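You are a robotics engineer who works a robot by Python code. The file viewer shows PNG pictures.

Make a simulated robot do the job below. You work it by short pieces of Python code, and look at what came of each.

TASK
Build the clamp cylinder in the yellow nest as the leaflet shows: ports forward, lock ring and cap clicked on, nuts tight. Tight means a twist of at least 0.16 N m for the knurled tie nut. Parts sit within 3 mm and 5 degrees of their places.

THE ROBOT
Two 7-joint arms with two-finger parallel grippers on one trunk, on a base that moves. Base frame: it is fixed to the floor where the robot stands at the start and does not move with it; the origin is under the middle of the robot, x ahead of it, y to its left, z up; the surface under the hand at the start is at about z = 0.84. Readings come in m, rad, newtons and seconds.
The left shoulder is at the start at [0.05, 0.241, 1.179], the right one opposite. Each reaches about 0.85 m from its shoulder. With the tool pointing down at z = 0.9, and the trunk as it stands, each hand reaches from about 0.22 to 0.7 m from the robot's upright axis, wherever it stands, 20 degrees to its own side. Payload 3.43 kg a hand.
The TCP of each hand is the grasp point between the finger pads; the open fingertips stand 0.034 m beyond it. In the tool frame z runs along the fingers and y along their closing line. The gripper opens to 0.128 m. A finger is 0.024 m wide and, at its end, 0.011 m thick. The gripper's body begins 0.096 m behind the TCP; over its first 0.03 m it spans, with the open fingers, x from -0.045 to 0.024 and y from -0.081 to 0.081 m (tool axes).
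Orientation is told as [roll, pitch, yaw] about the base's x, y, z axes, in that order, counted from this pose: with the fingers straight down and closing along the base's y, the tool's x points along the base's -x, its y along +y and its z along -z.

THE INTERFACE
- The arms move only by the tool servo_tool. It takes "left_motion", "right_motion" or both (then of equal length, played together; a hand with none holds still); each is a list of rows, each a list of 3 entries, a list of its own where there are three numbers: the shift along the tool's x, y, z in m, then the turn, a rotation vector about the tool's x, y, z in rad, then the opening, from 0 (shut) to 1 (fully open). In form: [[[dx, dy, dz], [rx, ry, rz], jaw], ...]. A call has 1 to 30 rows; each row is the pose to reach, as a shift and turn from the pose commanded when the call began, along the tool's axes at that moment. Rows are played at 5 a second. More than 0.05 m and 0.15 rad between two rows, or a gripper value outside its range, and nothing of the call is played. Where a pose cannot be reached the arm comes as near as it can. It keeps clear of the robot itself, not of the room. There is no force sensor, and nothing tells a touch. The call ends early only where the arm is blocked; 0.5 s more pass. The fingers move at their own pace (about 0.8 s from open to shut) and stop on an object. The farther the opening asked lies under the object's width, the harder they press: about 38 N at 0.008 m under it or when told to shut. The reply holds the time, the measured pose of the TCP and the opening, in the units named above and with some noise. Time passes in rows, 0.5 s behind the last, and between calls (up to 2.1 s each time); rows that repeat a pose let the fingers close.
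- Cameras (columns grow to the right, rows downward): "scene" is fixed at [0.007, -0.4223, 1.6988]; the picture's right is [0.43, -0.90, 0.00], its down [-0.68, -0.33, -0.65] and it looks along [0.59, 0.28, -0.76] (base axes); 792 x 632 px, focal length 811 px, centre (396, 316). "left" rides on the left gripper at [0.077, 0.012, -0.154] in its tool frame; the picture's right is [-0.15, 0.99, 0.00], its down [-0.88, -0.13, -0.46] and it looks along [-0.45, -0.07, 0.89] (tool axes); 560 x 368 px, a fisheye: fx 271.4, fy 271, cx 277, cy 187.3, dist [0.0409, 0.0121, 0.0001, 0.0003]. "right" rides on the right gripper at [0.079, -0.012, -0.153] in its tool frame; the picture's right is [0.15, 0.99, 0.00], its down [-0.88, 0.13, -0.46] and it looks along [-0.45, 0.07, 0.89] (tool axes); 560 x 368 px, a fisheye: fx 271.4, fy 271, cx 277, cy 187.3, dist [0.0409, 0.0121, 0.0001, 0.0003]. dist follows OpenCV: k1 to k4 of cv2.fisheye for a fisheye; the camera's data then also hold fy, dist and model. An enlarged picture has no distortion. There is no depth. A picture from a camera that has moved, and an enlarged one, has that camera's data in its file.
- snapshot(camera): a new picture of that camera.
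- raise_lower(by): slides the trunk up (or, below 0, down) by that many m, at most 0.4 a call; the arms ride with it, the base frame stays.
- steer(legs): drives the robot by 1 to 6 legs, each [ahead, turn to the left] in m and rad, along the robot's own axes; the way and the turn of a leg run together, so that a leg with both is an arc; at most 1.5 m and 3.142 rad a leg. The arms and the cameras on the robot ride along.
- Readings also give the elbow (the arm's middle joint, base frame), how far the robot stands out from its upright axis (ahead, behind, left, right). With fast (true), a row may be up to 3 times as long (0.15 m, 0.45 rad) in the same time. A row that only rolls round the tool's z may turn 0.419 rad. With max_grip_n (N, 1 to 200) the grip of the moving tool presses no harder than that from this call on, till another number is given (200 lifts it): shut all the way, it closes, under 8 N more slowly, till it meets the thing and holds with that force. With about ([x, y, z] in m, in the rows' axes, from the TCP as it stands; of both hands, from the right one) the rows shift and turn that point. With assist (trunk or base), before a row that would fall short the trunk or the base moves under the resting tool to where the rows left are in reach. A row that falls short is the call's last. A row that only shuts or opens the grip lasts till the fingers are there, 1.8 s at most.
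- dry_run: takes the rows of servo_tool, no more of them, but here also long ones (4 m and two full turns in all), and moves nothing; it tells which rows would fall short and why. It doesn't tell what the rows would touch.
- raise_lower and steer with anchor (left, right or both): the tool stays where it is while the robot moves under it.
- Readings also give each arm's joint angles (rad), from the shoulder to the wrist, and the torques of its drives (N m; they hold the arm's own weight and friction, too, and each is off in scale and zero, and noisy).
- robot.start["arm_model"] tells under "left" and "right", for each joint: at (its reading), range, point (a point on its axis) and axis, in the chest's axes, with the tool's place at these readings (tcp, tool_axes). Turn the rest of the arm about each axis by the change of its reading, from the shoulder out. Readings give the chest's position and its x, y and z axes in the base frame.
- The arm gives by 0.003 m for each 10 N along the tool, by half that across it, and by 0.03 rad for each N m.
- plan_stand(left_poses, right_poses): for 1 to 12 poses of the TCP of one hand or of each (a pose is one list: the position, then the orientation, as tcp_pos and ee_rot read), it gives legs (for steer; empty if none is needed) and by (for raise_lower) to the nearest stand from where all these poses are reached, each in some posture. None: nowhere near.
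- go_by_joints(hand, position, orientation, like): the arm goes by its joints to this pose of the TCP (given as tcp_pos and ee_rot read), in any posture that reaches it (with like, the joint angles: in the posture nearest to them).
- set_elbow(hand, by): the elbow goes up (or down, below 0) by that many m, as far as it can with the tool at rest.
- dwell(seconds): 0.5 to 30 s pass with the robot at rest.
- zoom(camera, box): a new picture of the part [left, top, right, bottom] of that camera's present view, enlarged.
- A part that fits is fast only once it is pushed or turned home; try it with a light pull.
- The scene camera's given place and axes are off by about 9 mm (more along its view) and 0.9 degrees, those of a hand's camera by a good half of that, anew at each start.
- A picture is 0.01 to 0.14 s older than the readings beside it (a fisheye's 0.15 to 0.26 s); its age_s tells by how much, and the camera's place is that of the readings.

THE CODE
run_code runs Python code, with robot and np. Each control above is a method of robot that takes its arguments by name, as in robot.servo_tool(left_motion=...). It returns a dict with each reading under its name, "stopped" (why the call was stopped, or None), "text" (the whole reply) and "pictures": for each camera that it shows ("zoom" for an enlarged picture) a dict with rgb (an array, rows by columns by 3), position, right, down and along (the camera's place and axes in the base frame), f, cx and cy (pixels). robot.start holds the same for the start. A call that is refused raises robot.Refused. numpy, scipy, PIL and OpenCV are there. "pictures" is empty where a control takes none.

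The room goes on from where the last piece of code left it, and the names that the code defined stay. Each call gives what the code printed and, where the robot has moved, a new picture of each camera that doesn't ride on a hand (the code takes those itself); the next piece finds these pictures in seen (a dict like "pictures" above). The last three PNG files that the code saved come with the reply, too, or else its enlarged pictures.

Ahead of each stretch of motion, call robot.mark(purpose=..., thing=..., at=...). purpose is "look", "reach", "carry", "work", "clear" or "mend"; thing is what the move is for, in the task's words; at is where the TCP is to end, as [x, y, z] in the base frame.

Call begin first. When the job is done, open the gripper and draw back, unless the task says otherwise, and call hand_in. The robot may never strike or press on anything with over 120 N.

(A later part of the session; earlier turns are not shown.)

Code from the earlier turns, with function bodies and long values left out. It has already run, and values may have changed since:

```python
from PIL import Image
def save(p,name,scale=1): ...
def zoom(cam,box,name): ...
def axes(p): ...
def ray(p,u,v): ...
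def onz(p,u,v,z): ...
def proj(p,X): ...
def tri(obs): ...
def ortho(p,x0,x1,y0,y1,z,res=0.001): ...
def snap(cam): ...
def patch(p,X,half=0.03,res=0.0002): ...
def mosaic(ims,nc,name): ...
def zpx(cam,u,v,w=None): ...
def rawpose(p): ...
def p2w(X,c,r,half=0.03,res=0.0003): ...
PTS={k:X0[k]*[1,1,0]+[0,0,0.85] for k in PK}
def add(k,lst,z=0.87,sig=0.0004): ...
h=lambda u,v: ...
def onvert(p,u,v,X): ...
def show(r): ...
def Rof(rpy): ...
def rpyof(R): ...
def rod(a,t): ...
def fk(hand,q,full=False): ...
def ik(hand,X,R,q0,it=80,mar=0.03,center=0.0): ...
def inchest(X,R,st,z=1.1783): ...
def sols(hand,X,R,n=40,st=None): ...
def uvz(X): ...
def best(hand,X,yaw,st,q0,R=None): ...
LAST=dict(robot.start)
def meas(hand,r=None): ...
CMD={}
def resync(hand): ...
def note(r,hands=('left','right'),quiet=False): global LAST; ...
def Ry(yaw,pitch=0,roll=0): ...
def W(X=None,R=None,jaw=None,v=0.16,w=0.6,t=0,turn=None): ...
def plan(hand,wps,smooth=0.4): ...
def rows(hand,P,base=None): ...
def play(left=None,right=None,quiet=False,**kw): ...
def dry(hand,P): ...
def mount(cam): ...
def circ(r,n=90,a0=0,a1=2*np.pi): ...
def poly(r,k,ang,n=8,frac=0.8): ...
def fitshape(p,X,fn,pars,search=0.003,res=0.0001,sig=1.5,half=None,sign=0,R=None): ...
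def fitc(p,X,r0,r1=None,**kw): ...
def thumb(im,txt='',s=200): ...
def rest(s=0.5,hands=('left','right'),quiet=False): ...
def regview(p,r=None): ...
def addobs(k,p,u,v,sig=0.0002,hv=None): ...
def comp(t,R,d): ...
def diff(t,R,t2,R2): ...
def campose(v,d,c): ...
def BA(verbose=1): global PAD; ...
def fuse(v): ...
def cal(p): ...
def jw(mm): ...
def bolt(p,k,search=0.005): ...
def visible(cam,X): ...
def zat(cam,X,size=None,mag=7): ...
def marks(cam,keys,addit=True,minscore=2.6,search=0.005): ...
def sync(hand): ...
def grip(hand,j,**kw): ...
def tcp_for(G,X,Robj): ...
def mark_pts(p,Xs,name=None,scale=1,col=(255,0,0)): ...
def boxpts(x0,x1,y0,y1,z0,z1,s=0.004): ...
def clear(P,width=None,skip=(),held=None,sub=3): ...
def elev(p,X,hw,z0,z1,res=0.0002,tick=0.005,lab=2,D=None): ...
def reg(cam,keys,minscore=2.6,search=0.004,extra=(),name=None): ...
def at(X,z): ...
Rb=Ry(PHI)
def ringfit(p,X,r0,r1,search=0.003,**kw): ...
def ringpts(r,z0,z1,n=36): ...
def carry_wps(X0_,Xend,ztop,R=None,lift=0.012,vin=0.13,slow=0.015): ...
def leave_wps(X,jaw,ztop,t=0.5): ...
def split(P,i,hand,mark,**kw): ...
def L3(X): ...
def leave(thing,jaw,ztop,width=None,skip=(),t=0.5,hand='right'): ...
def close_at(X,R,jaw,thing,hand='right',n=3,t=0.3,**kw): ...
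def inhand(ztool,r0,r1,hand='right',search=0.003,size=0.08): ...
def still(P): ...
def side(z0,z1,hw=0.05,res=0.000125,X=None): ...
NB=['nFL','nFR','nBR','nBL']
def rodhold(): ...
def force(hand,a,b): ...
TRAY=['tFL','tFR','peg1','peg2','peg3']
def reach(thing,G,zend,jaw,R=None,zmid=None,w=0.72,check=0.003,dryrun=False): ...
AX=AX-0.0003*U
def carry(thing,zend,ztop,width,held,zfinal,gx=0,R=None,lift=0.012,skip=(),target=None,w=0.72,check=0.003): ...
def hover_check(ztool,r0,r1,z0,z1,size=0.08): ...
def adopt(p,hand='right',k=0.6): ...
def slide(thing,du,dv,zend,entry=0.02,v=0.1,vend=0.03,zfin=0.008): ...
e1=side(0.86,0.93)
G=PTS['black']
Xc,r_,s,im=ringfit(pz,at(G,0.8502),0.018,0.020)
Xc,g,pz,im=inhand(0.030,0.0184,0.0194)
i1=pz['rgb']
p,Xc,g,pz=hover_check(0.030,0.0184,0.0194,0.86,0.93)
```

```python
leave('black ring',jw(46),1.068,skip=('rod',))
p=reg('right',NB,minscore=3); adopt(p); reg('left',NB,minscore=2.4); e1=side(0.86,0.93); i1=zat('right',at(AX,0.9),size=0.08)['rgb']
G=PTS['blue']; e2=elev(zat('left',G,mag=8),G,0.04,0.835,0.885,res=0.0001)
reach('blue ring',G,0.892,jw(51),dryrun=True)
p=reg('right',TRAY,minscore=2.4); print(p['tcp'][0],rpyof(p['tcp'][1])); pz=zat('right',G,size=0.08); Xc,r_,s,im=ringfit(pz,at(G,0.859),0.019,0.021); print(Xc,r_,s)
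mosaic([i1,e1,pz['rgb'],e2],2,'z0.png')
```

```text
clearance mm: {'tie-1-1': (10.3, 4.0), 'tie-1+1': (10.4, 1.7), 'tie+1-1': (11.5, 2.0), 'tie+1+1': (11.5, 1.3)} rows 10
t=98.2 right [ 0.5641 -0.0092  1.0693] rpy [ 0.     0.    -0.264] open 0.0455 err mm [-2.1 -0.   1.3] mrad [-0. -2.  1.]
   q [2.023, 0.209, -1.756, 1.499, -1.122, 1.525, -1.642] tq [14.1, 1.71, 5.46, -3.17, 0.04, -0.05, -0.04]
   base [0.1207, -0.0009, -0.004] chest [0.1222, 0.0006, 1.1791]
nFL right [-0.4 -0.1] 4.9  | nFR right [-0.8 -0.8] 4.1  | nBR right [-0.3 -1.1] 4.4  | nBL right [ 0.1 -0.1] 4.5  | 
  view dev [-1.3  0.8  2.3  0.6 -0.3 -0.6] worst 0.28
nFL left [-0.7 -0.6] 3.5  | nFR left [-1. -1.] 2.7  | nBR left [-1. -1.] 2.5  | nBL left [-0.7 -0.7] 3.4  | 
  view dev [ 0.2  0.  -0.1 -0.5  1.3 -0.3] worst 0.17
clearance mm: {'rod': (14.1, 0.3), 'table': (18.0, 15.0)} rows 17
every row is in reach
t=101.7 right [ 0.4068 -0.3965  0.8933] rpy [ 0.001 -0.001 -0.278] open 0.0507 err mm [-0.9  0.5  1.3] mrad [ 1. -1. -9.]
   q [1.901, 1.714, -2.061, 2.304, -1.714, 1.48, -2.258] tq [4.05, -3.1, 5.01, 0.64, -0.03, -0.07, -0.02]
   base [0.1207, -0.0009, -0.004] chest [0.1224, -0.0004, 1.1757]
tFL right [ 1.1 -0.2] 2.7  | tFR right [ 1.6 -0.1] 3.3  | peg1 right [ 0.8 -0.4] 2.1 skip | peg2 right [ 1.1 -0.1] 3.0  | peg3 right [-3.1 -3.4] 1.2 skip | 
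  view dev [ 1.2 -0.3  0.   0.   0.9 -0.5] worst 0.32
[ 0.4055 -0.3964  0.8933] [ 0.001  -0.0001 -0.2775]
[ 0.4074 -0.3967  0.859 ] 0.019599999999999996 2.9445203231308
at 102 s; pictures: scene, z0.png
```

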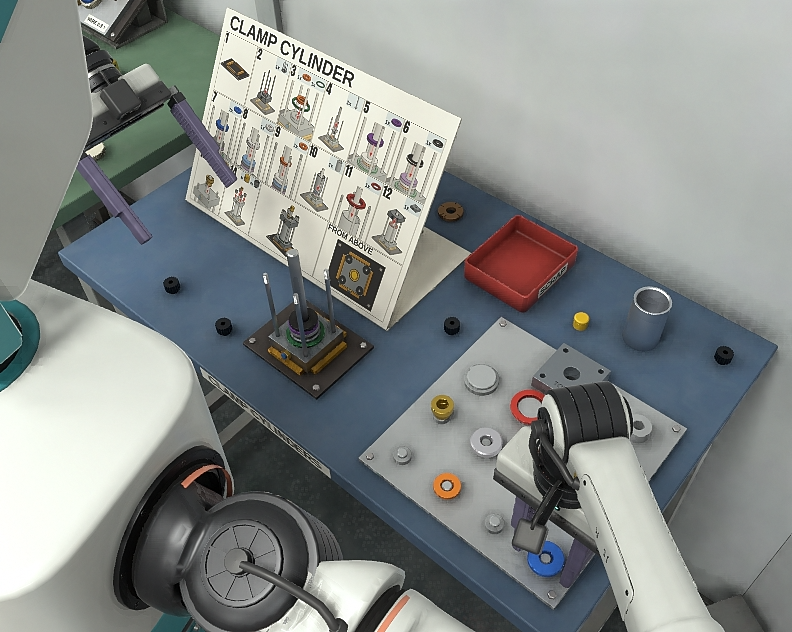

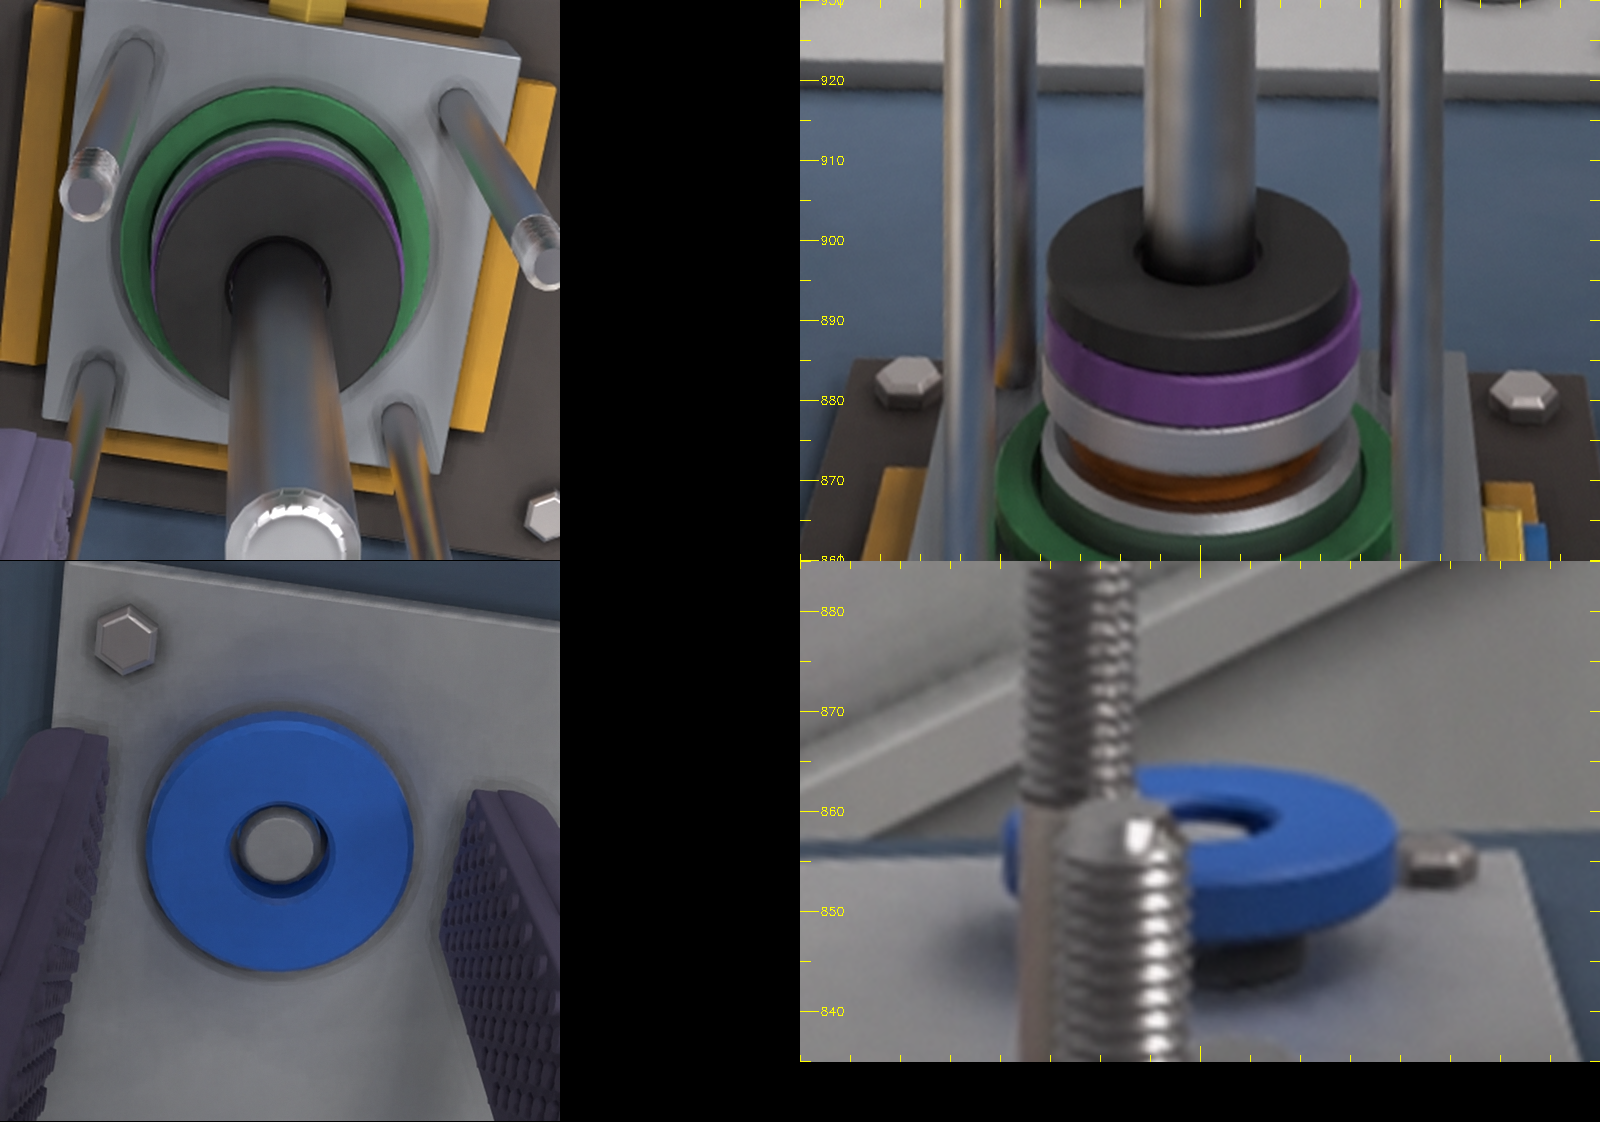

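```python
adopt(p,k=1)
close_at(at(Xc,0.8872),Rb,jw(44),'blue ring')
Xc,g,pz,im=inhand(0.0285,0.019,0.020); assert 0.035<LAST['right_opening']<0.041
carry('blue ring',1.060,1.075,0.038,ringpts(0.0197,0.0285,0.035),0.932,gx=g[0])
p,Xc,g,pz=hover_check(0.0285,0.019,0.020,0.99,1.06)
```

```text
t=103.4 right [ 0.4088 -0.397   0.8859] rpy [ 0.002 -0.002 -0.268] open 0.0383 err mm [ 1.4 -0.3 -1.3] mrad [ 1. -2.  1.]
   q [1.887, 1.703, -2.072, 2.292, -1.728, 1.456, -2.267] tq [4.24, -3.52, 5.0, 0.31, 0.03, -0.06, -0.04]
   base [0.1207, -0.0009, -0.004] chest [0.1224, -0.0004, 1.1757]
held [ 0.4092 -0.3968  0.8577] r 0.0198 score 2.7 in tool mm [-0.5 -0.  28.5]
clearance mm: {'rod': (13.2, 17.0), 'table': (14.5, 0.0)} rows 19
t=107.3 right [ 0.5648 -0.0089  1.0592] rpy [ 0.003 -0.002 -0.268] open 0.0383 err mm [-1.1  0.7 -0.8] mrad [ 2. -3.  1.]
   q [2.014, 0.211, -1.768, 1.511, -1.134, 1.504, -1.632] tq [13.95, 0.75, 5.47, -3.29, 0.01, -0.06, -0.07]
   base [0.1207, -0.0009, -0.004] chest [0.1209, -0.0002, 1.1777]
nFL right [-0.2  0.3] 5.1  | nFR right [-0.3  0.5] 4.1  | nBR right [-0.4  0.6] 4.3  | nBL right [-1.6  0.6] 1.7 skip | 
  view dev [-1.  -0.3 -0.6  1.8  0.7 -0.3] worst 0.09
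tcp [ 0.5657 -0.0095  1.0598] [ 0.0012 -0.0013 -0.2677]
held [ 0.5662 -0.0096  1.0313] r 0.0198 score 3.5 in tool mm [-0.5 -0.  28.5]
off uv [-0.1  0.1]
nFL left [-0.9 -0.8] 3.4  | nFR left [-1.2 -1.4] 2.6  | nBR left [-1.  -1.3] 2.5  | nBL left [-0.7 -0.9] 3.5  | 
  view dev [ 0.3  0.   0.1 -0.6  1.4 -0.2] worst 0.13
at 107 s; pictures: scene, z0.png
```

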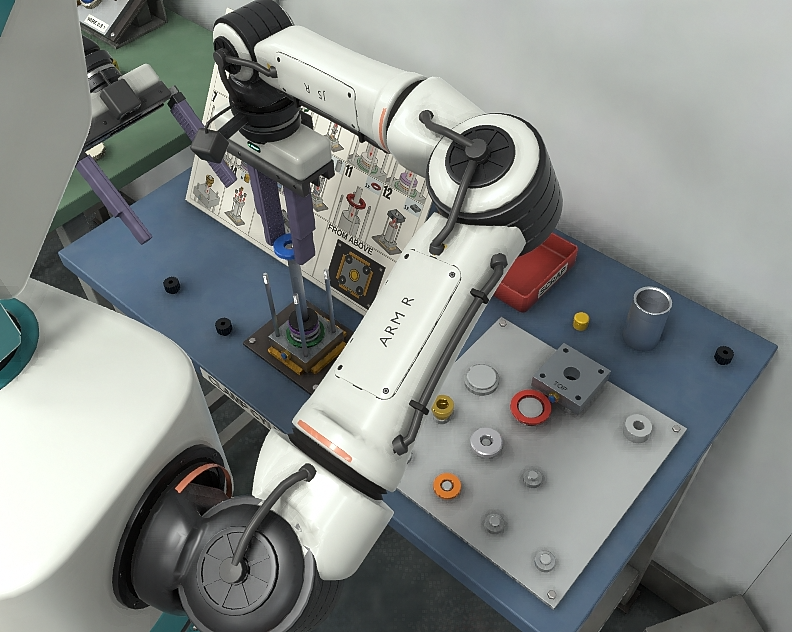

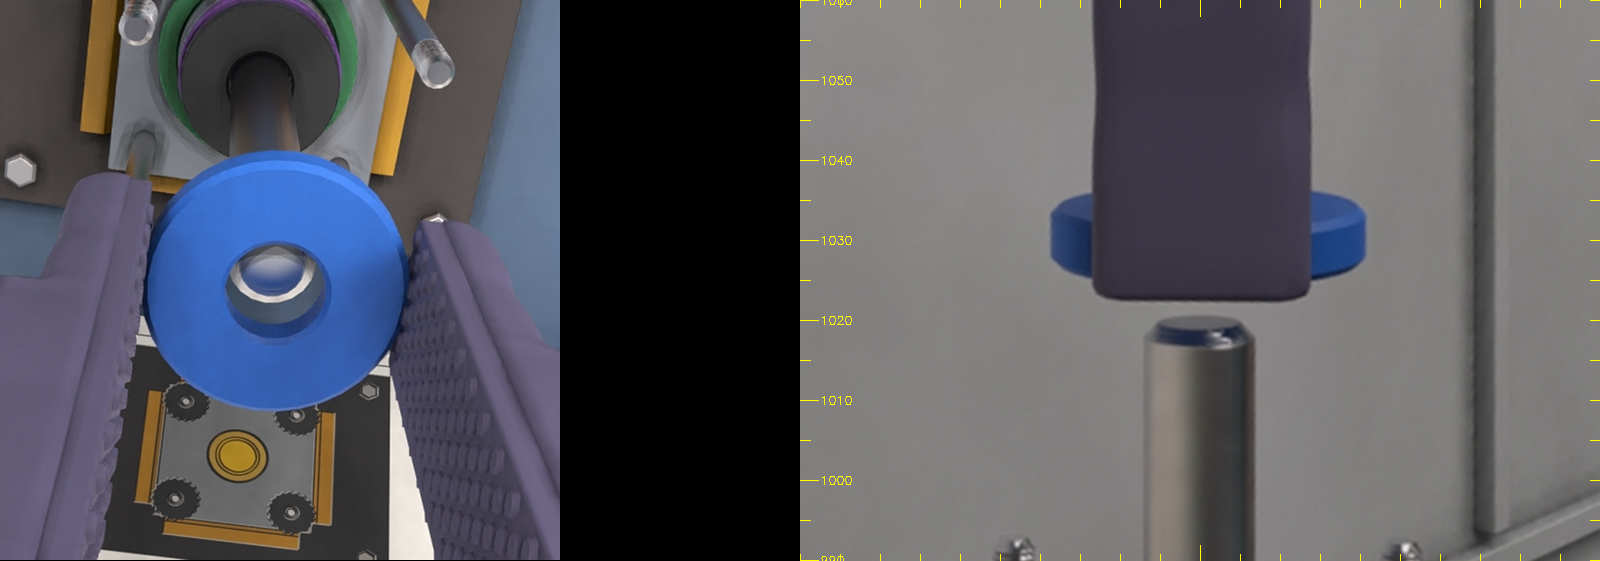

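```python
adopt(p,k=1); slide('blue ring',0.0011,-0.0001,0.9312)
p,Xc,g,pz=hover_check(0.0265,0.019,0.020,0.86,0.93)
G=PTS['silver']; Image.fromarray(elev(zat('left',G,mag=8),G,0.04,0.835,0.885,res=0.0001)).save('z1.png')
snap('scene'); save(zat('scene',G,mag=8),'z2.png')
```

```text
t=110.4 right [ 0.5663 -0.0096  0.9328] rpy [ 0.003 -0.004 -0.268] open 0.0383 err mm [-0.4  0.3  1.6] mrad [ 1. -3. -0.]
   q [1.826, 0.199, -1.915, 1.588, -1.319, 1.279, -1.566] tq [12.14, -0.31, 4.62, -2.23, -0.06, -0.23, -0.08]
   base [0.1207, -0.0009, -0.004] chest [0.1206, -0.0002, 1.1772]
force [-0.2  1.1 -4.6]
nFL right [0.2 0.2] 4.9  | nFR right [0. 0.] 4.3  | nBR right [ 0.  -0.1] 4.3  | nBL right [4.  0.8] 0.9 skip | 
  view dev [ 0.2 -0.1  1.1 -0.5  0.7  0.3] worst 0.1
tcp [ 0.5661 -0.0097  0.9317] [ 0.0035 -0.0033 -0.2683]
held [ 0.5659 -0.0098  0.9052] r 0.0196 score 2.4 in tool mm [ 0.3 -0.2 26.5]
off uv [-0.4 -0.2]
nFL left [-0.1  0. ] 3.6  | nFR left [-0.1  0. ] 2.6  | nBR left [-0.3 -0.1] 2.6  | nBL left [-0.  -0.2] 3.5  | 
  view dev [ 0.5  0.3  0.1 -0.8  1.4 -0.2] worst 0.12
at 110 s; pictures: scene, z0.png, z1.png, z2.png
```

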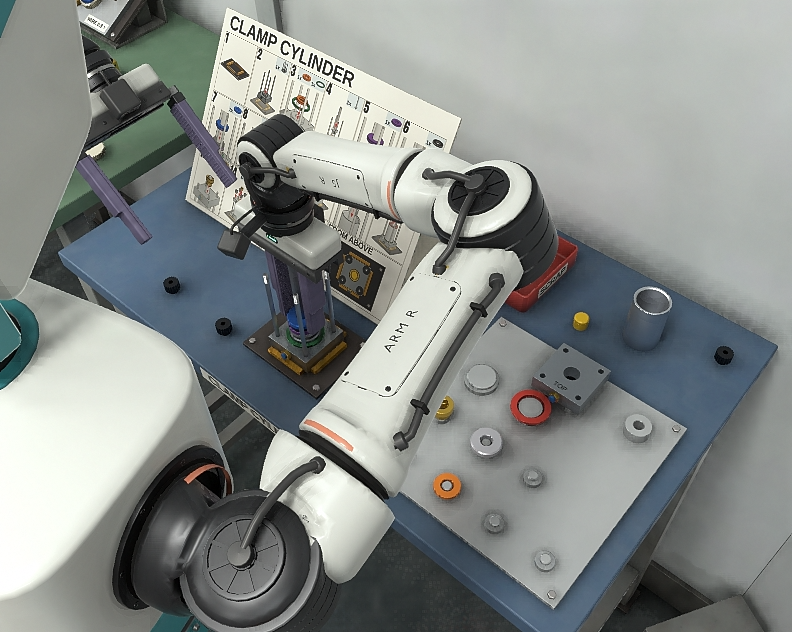

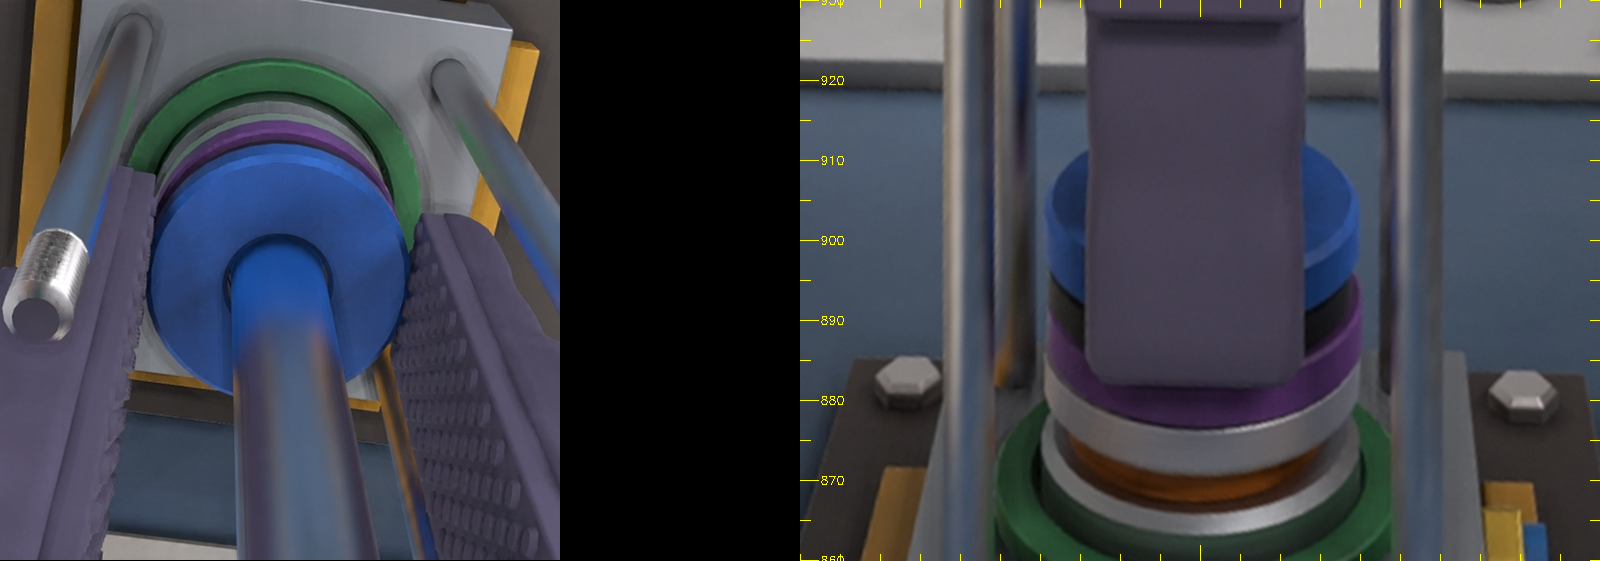

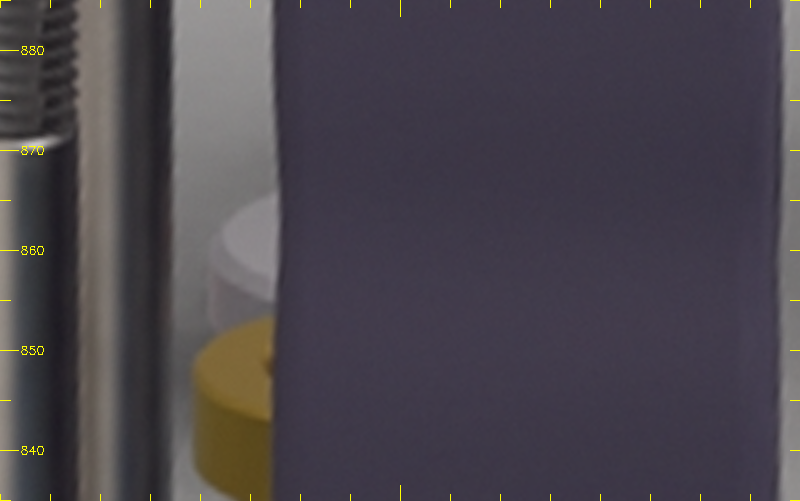

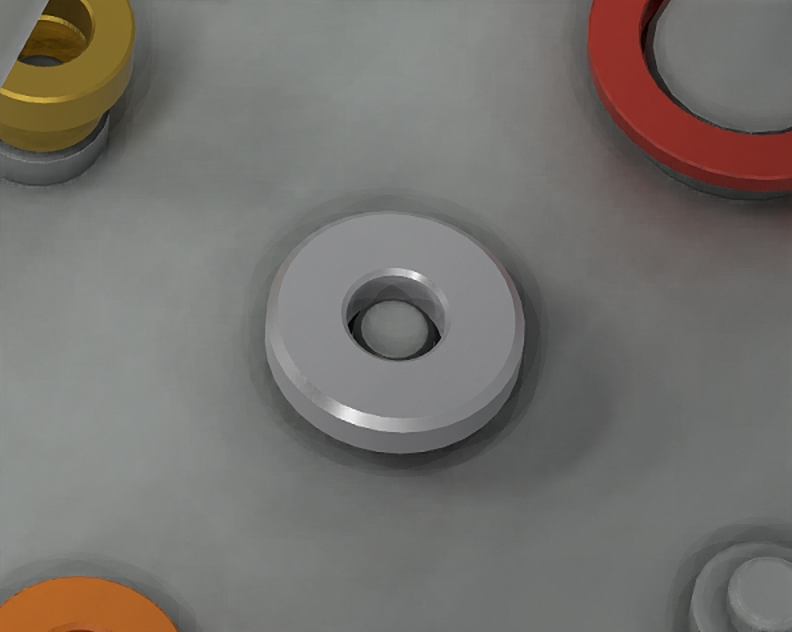

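```python
leave('blue ring',jw(47),1.068,skip=('rod',))
reg('left',NB,minscore=2.4); e1=side(0.86,0.93); snap('right'); i1=zat('right',at(AX,0.9),size=0.08)['rgb']
G=PTS['silver']; e2=elev(zat('left',G,mag=8),G,0.04,0.835,0.885,res=0.0001)
reach('lock ring',G,0.894,jw(49))
p=reg('right',TRAY,minscore=2.4); print(p['tcp'][0],rpyof(p['tcp'][1])); pz=zat('right',G,size=0.08); Xc,r_,s,im=ringfit(pz,at(G,0.8605),0.0185,0.0195); print(Xc,r_,s)
mosaic([i1,e1,pz['rgb'],im],2,'z0.png')
```

```text
clearance mm: {'tie-1-1': (10.9, 2.0), 'tie-1+1': (11.2, 2.0), 'tie+1-1': (11.0, 3.0), 'tie+1+1': (10.8, 3.0)} rows 10
t=112.9 right [ 0.5662 -0.0113  1.0672] rpy [ 0.004 -0.004 -0.267] open 0.0472 err mm [-0.5 -1.4 -0.8] mrad [ 2. -3.  1.]
   q [2.035, 0.215, -1.773, 1.508, -1.115, 1.506, -1.642] tq [14.33, 1.62, 5.48, -2.9, 0.0, -0.07, -0.05]
   base [0.1207, -0.0009, -0.004] chest [0.1208, -0.0001, 1.1779]
nFL left [-0.9 -0.8] 3.6  | nFR left [-1.1 -1.2] 2.6  | nBR left [-1.1 -1.2] 2.7  | nBL left [-0.7 -0.9] 3.4  | 
  view dev [ 0.3  0.1  0.  -0.4  1.3 -0.3] worst 0.15
clearance mm: {'bush': (18.9, 10.0), 'rod': (15.1, 0.3), 'table': (20.0, 12.0)} rows 14
t=116.1 right [ 0.5161 -0.2864  0.894 ] rpy [ 0.    -0.003 -0.267] open 0.0483 err mm [-0.4 -0.8  0. ] mrad [-1. -3.  2.]
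   q [1.862, 1.079, -2.084, 2.054, -1.569, 1.283, -1.934] tq [9.93, -2.28, 5.48, -0.88, -0.02, -0.15, -0.06]
   base [0.1207, -0.0009, -0.004] chest [0.1209, -0.0001, 1.1774]
tFL right [-0.   0.6] 5.1  | peg1 right [0.1 0.4] 2.6  | peg2 right [ 0.2 -0.1] 3.1  | peg3 right [ 0.4 -0.2] 3.3  | 
  view dev [ 0.1 -0.1  0.5  1.   0.2  0.6] worst 0.16
[ 0.516  -0.2865  0.8935] [-0.001  -0.0028 -0.2676]
[ 0.5163 -0.2857  0.8605] 0.019199999999999995 3.1355975338392215
at 116 s; pictures: scene, z0.png
```

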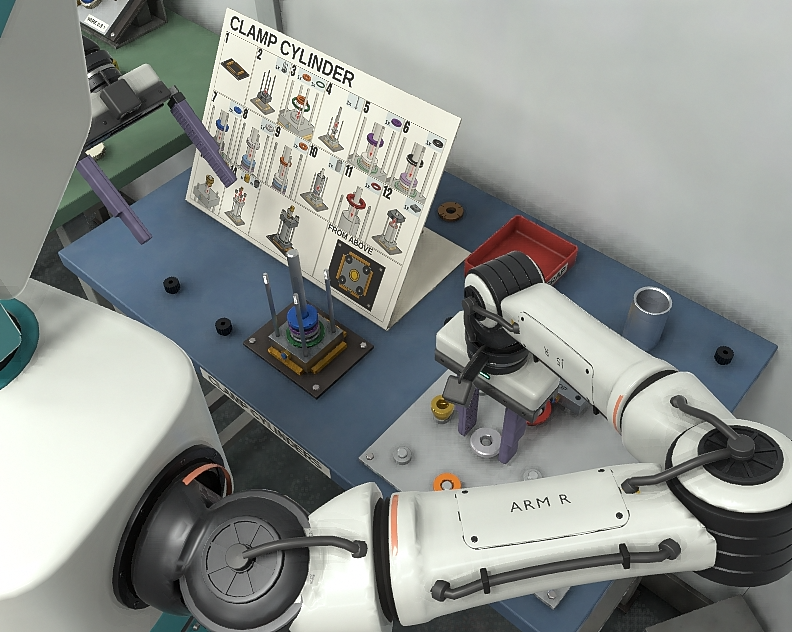

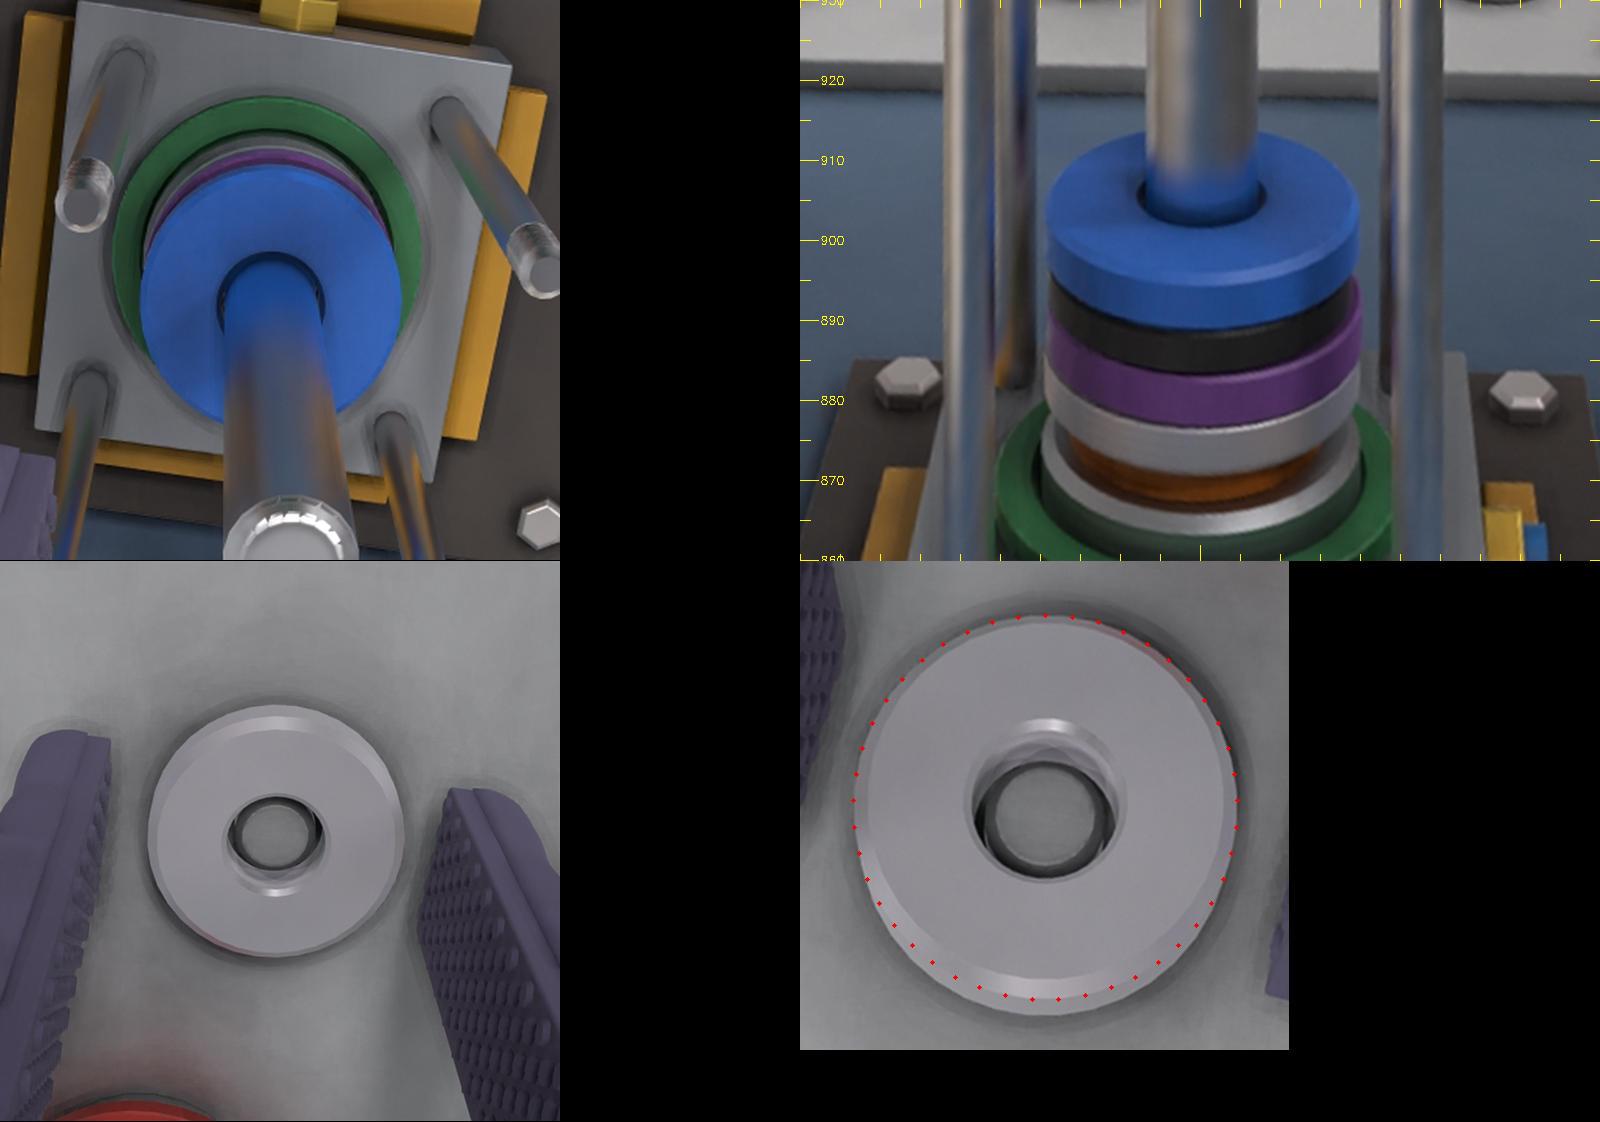

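```python
adopt(p,k=1)
close_at(at(Xc,0.8882),Rb,jw(43),'lock ring')
Xc,g,pz,im=inhand(0.0277,0.0186,0.0195); assert 0.034<LAST['right_opening']<0.040
carry('lock ring',1.0615,1.076,0.037,ringpts(0.0192,0.026,0.036),0.94,gx=g[0])
p,Xc,g,pz=hover_check(0.0277,0.0186,0.0195,0.99,1.06)
```

```text
t=117.7 right [ 0.5168 -0.2853  0.8881] rpy [-0.001 -0.001 -0.269] open 0.0375 err mm [ 0.5  0.4 -0.1] mrad [-1. -1.  0.]
   q [1.848, 1.072, -2.086, 2.049, -1.58, 1.271, -1.929] tq [10.39, -2.26, 5.4, -0.61, 0.01, -0.06, -0.05]
   base [0.1207, -0.0009, -0.004] chest [0.1209, -0.0001, 1.1774]
held [ 0.5164 -0.2851  0.8604] r 0.0192 score 3.1 in tool mm [-0.1 -0.2 27.7]
clearance mm: {'bush': (22.0, 0.0), 'rod': (13.3, 14.0), 'table': (14.6, 0.0)} rows 16
t=121.0 right [ 0.567  -0.0085  1.0627] rpy [-0.001 -0.001 -0.269] open 0.0375 err mm [0.7 1.2 1.2] mrad [-1. -1.  0.]
   q [2.025, 0.206, -1.777, 1.503, -1.122, 1.504, -1.639] tq [13.98, 1.79, 5.47, -2.88, -0.02, -0.12, -0.04]
   base [0.1207, -0.0009, -0.004] chest [0.1209, -0.0002, 1.1775]
nFL right [0.7 0.1] 5.0  | nFR right [0.4 0.2] 4.0  | nBR right [ 0.2 -0.1] 4.2  | nBL right [ 0.3 -0. ] 2.4 skip | 
  view dev [ 0.1 -0.1  0.2 -0.  -0.6 -0.9] worst 0.21
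tcp [ 0.5669 -0.0085  1.0625] [-0.001  -0.0016 -0.2681]
held [ 0.567  -0.0088  1.0348] r 0.0192 score 4.2 in tool mm [-0.2 -0.2 27.7]
off uv [0.4 1.1]
nFL left [-0.7 -0.9] 3.5  | nFR left [-1.1 -1.4] 2.6  | nBR left [-1.  -1.4] 2.5  | nBL left [-0.6 -1. ] 3.4  | 
  view dev [ 0.4 -0.1  0.  -0.6  1.5 -0.2] worst 0.16
at 121 s; pictures: scene, z0.png
```

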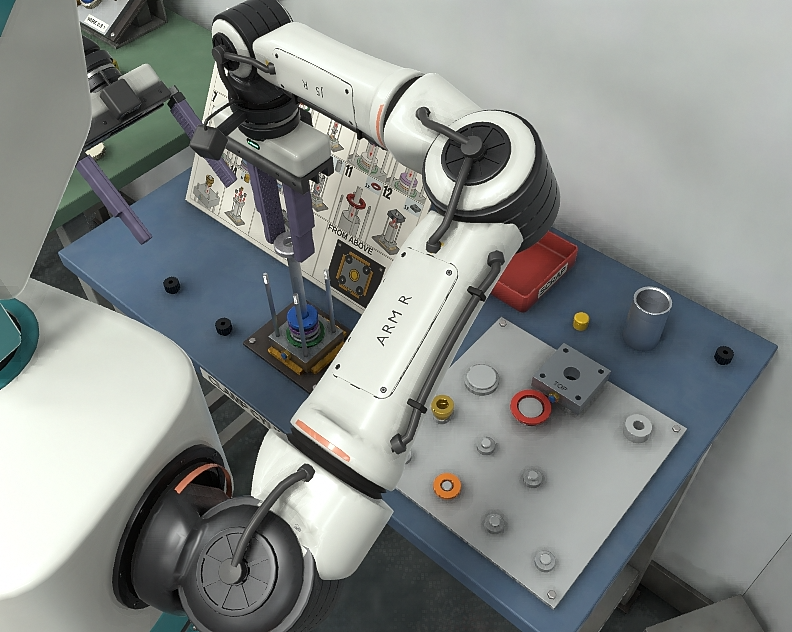

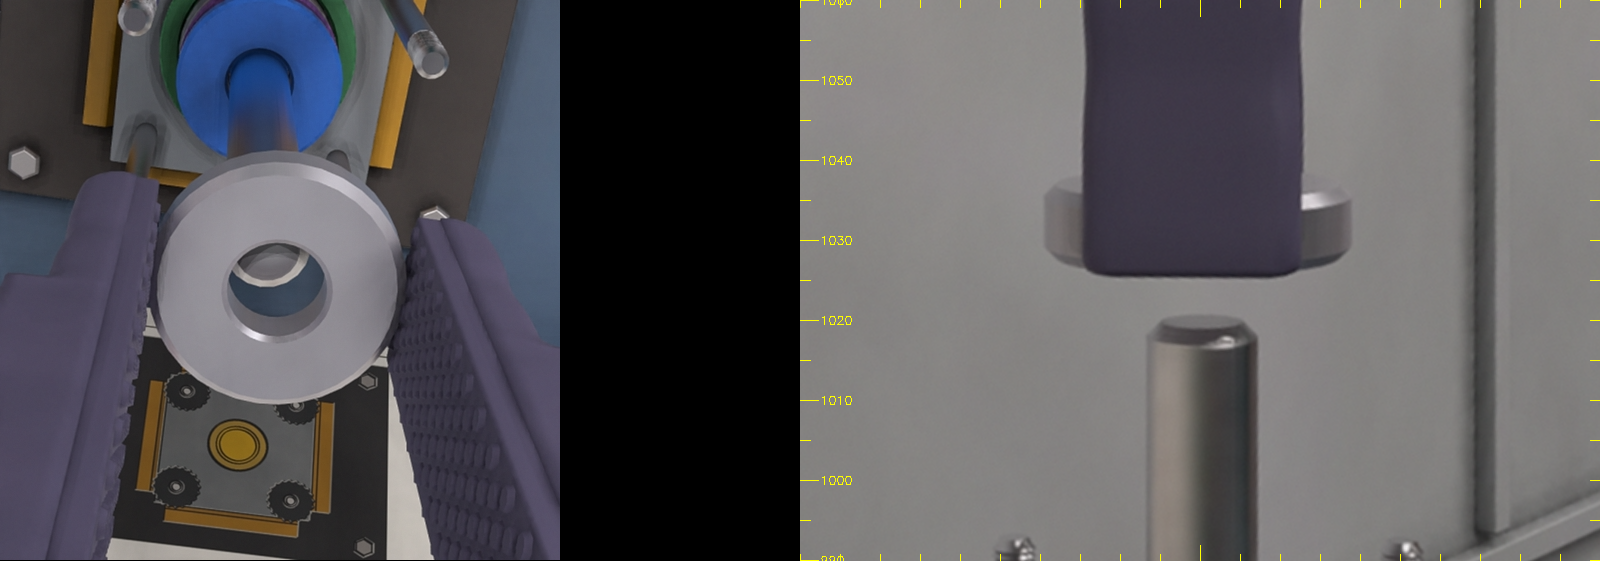

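```python
adopt(p,k=1); A_free=LAST; slide('lock ring',-0.0005,-0.0011,0.9390,vend=0.02)
p,Xc,g,pz=hover_check(0.0277,0.0186,0.0195,0.87,0.94)
```

```text
t=124.1 right [ 0.5667 -0.0091  0.9416] rpy [-0.001 -0.003 -0.269] open 0.0375 err mm [0.6 0.4 2.6] mrad [-0. -1. -1.]
   q [1.845, 0.195, -1.913, 1.583, -1.299, 1.293, -1.571] tq [11.91, -0.29, 3.98, -1.66, 0.0, -0.32, -0.03]
   base [0.1207, -0.0009, -0.004] chest [0.1204, -0.0002, 1.1781]
force [-0.5  1.4 -6. ]
nFL right [0.4 0.7] 4.8  | nFR right [0.3 0.5] 4.1  | nBR right [0.4 0.5] 4.2  | nBL right [ 3.2 -1.8] 0.9 skip | 
  view dev [ 0.6 -0.7  0.4  0.8 -0.4 -1.4] worst 0.07
tcp [ 0.566  -0.0096  0.9412] [-0.0018 -0.0034 -0.2676]
held [ 0.5661 -0.0099  0.9135] r 0.0192 score 2.9 in tool mm [-0.2 -0.2 27.7]
off uv [-0.2 -0.2]
nFL left [-0.6 -0.5] 3.6  | nFR left [-0.7 -1. ] 2.7  | nBR left [-0.7 -0.9] 2.7  | nBL left [-0.4 -0.6] 3.6  | 
  view dev [ 0.1 -0.1 -0.   0.4  1.4  0.1] worst 0.11
at 124 s; pictures: scene, z0.png
```

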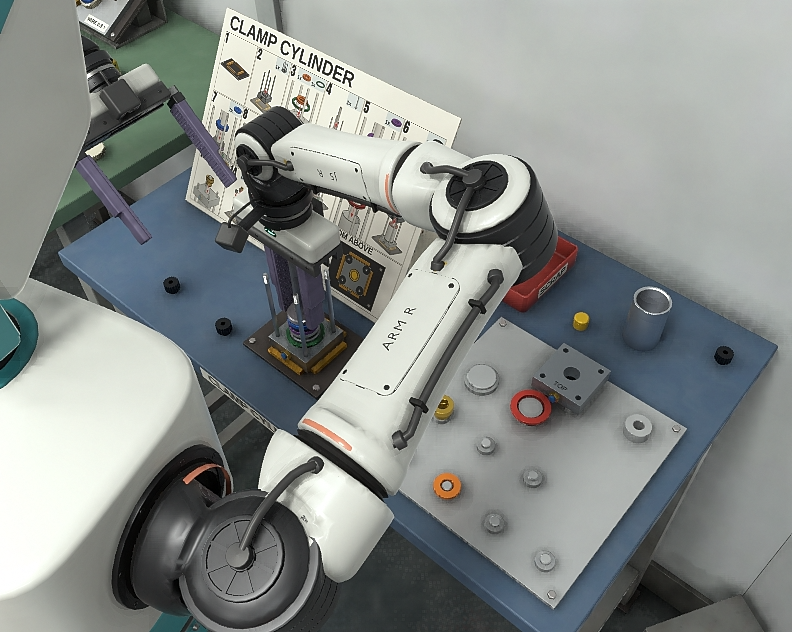

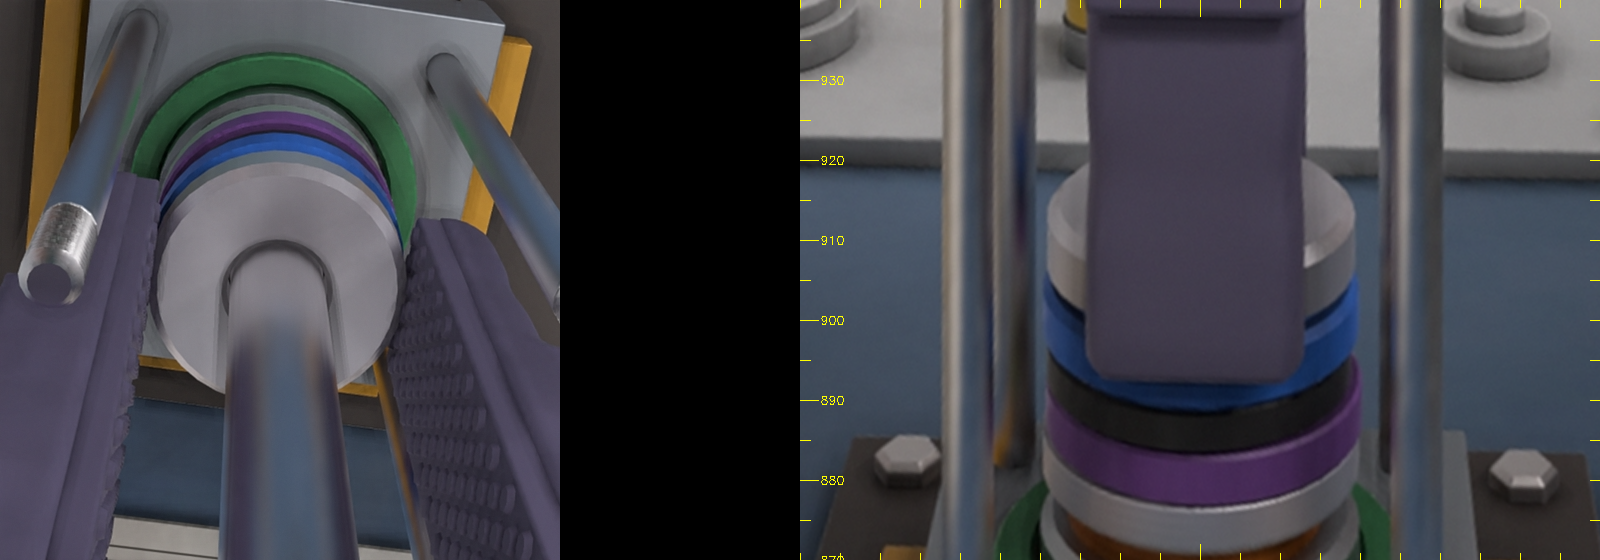

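```python
X=CMD['right'][0]; robot.mark(purpose='work',thing='lock ring',at=L3(at(X,0.939)))
play(right=still(plan('right',[W(at(X,0.932),v=0.01)],smooth=0.2))); print('force',np.round(force('right',A_free,LAST),1))
p,Xc,g,pz=hover_check(0.0277,0.0186,0.0195,0.87,0.94)
```

```text
t=125.4 right [ 0.5659 -0.0085  0.9404] rpy [ 0.    -0.006 -0.268] open 0.0375 err mm [-0.2  1.   8.4] mrad [-0. -5.  0.]
   q [1.84, 0.194, -1.913, 1.583, -1.304, 1.288, -1.569] tq [7.03, -1.08, 1.16, -0.89, -0.12, -0.94, -0.03]
   base [0.1207, -0.0009, -0.004] chest [0.1203, -0.0005, 1.1786]
force [  0.7   3.7 -18.6]
nFL right [-0.2  0.2] 5.0  | nFR right [-0.2 -0.2] 4.0  | nBR right [-0.  -0.2] 4.2  | nBL right [ 3. -2.] 0.8 skip | 
  view dev [-0.4 -0.6  0.3 -0.4 -0.4  1. ] worst 0.1
tcp [ 0.5662 -0.0092  0.9401] [ 0.0004 -0.0064 -0.269 ]
held [ 0.5668 -0.0095  0.9124] r 0.0193 score 3.0 in tool mm [-0.5 -0.1 27.7]
off uv [0.4 0.4]
nFL left [-0.5  1. ] 3.6  | nFR left [-0.5  1.4] 2.6  | nBR left [-0.9  2.1] 2.6  | nBL left [-0.9  1.4] 3.5  | 
  view dev [ 0.   0.3 -0.5  0.4 -0.9 -0.5] worst 0.15
at 125 s; pictures: scene, z0.png
```

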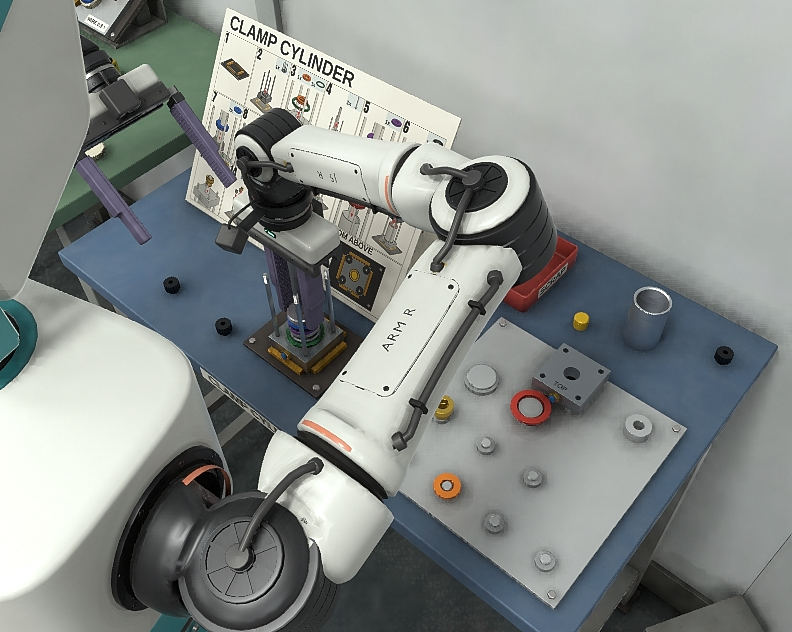

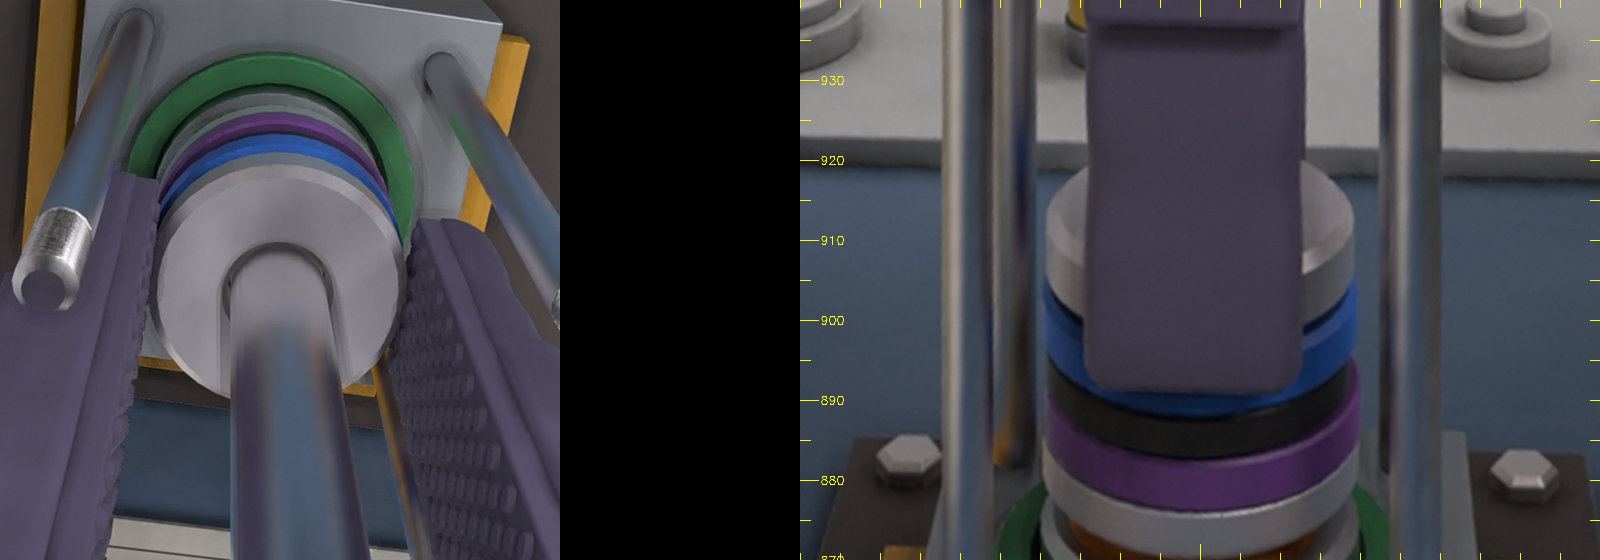

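```python
pz_=zat('left',at(AX,0.905),mag=8); e=elev(pz_,AX,0.024,0.885,0.925,res=0.00005,tick=0.001,lab=5)
e=np.clip((e/255.)**0.6*255,0,255).astype(np.uint8); Image.fromarray(e).save('z0.png')
snap('scene'); ps=zat('scene',at(AX,0.905),mag=10); save(ps,'z1.png')
```

```text
at 125 s; pictures: z0.png, z1.png
```

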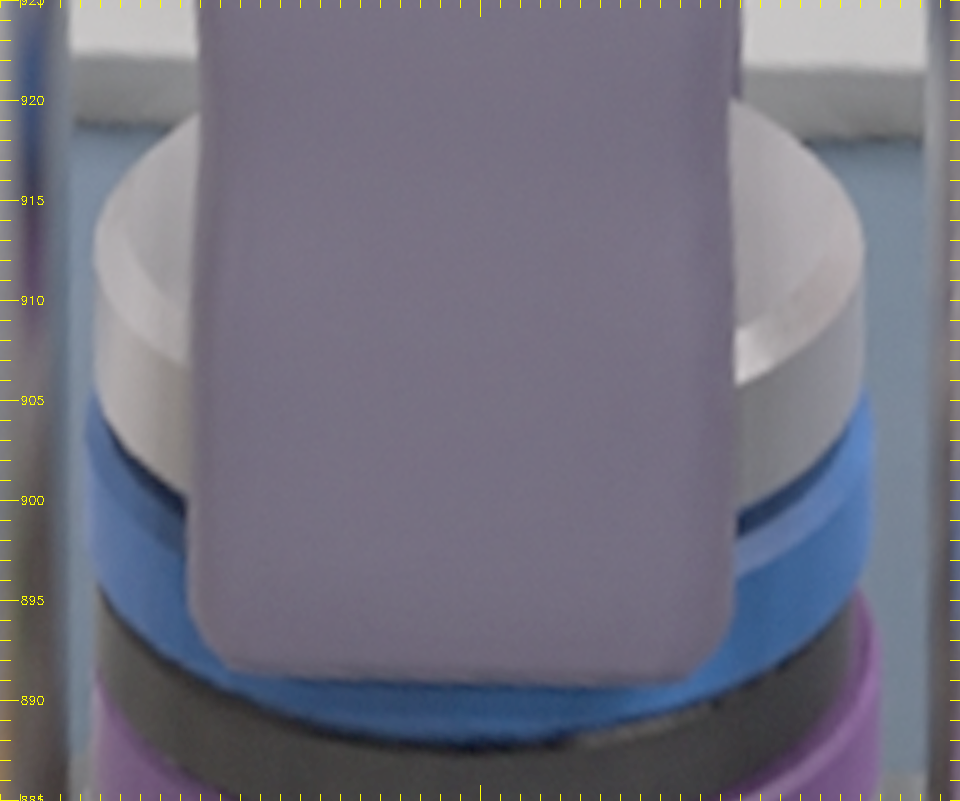

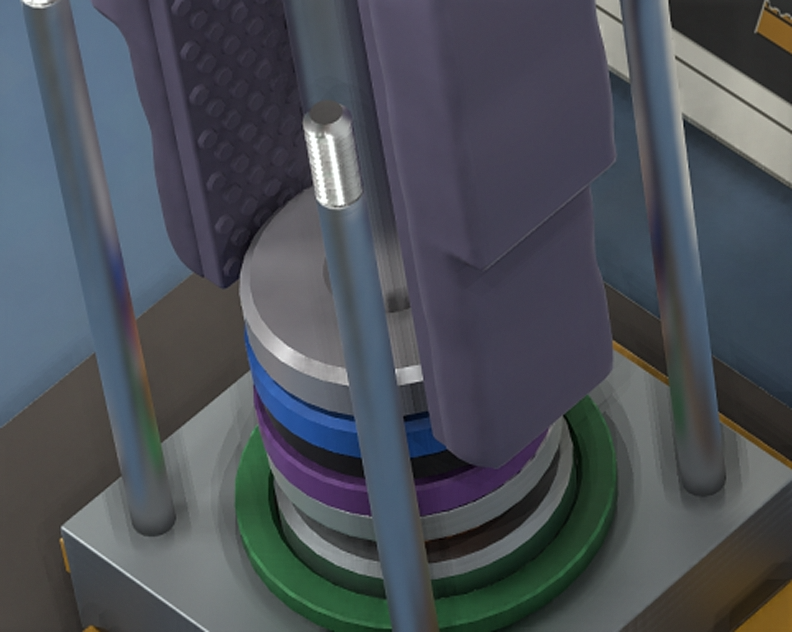

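```python
e0=side(0.87,0.94)
X=CMD['right'][0]; robot.mark(purpose='work',thing='lock ring',at=L3(at(X,0.9445)))
play(right=still(plan('right',[W(at(X,0.9445),v=0.015)],smooth=0.2))); print('force',np.round(force('right',A_free,LAST),1))
reg('left',NB,minscore=2.4); mosaic([e0,side(0.87,0.94)],2,'z0.png')
```

```text
t=126.9 right [ 0.5656 -0.0103  0.9441] rpy [-0.002 -0.002 -0.267] open 0.0375 err mm [-0.5 -0.8 -0.4] mrad [-1. -0.  1.]
   q [1.845, 0.201, -1.908, 1.588, -1.299, 1.297, -1.571] tq [15.99, 1.37, 6.25, -2.0, 0.04, -0.05, 0.0]
   base [0.1207, -0.0009, -0.004] chest [0.1231, 0.0003, 1.178]
force [-1.  -0.1  4.2]
nFL left [-0.3 -2. ] 3.4  | nFR left [-0.6 -2.2] 2.6  | nBR left [-0.4 -2.5] 2.7  | nBL left [-0.1 -2. ] 3.4  | 
  view dev [ 0.9 -0.2  0.2  0.2  0.1  0.4] worst 0.13
at 127 s; pictures: scene, z0.png
```

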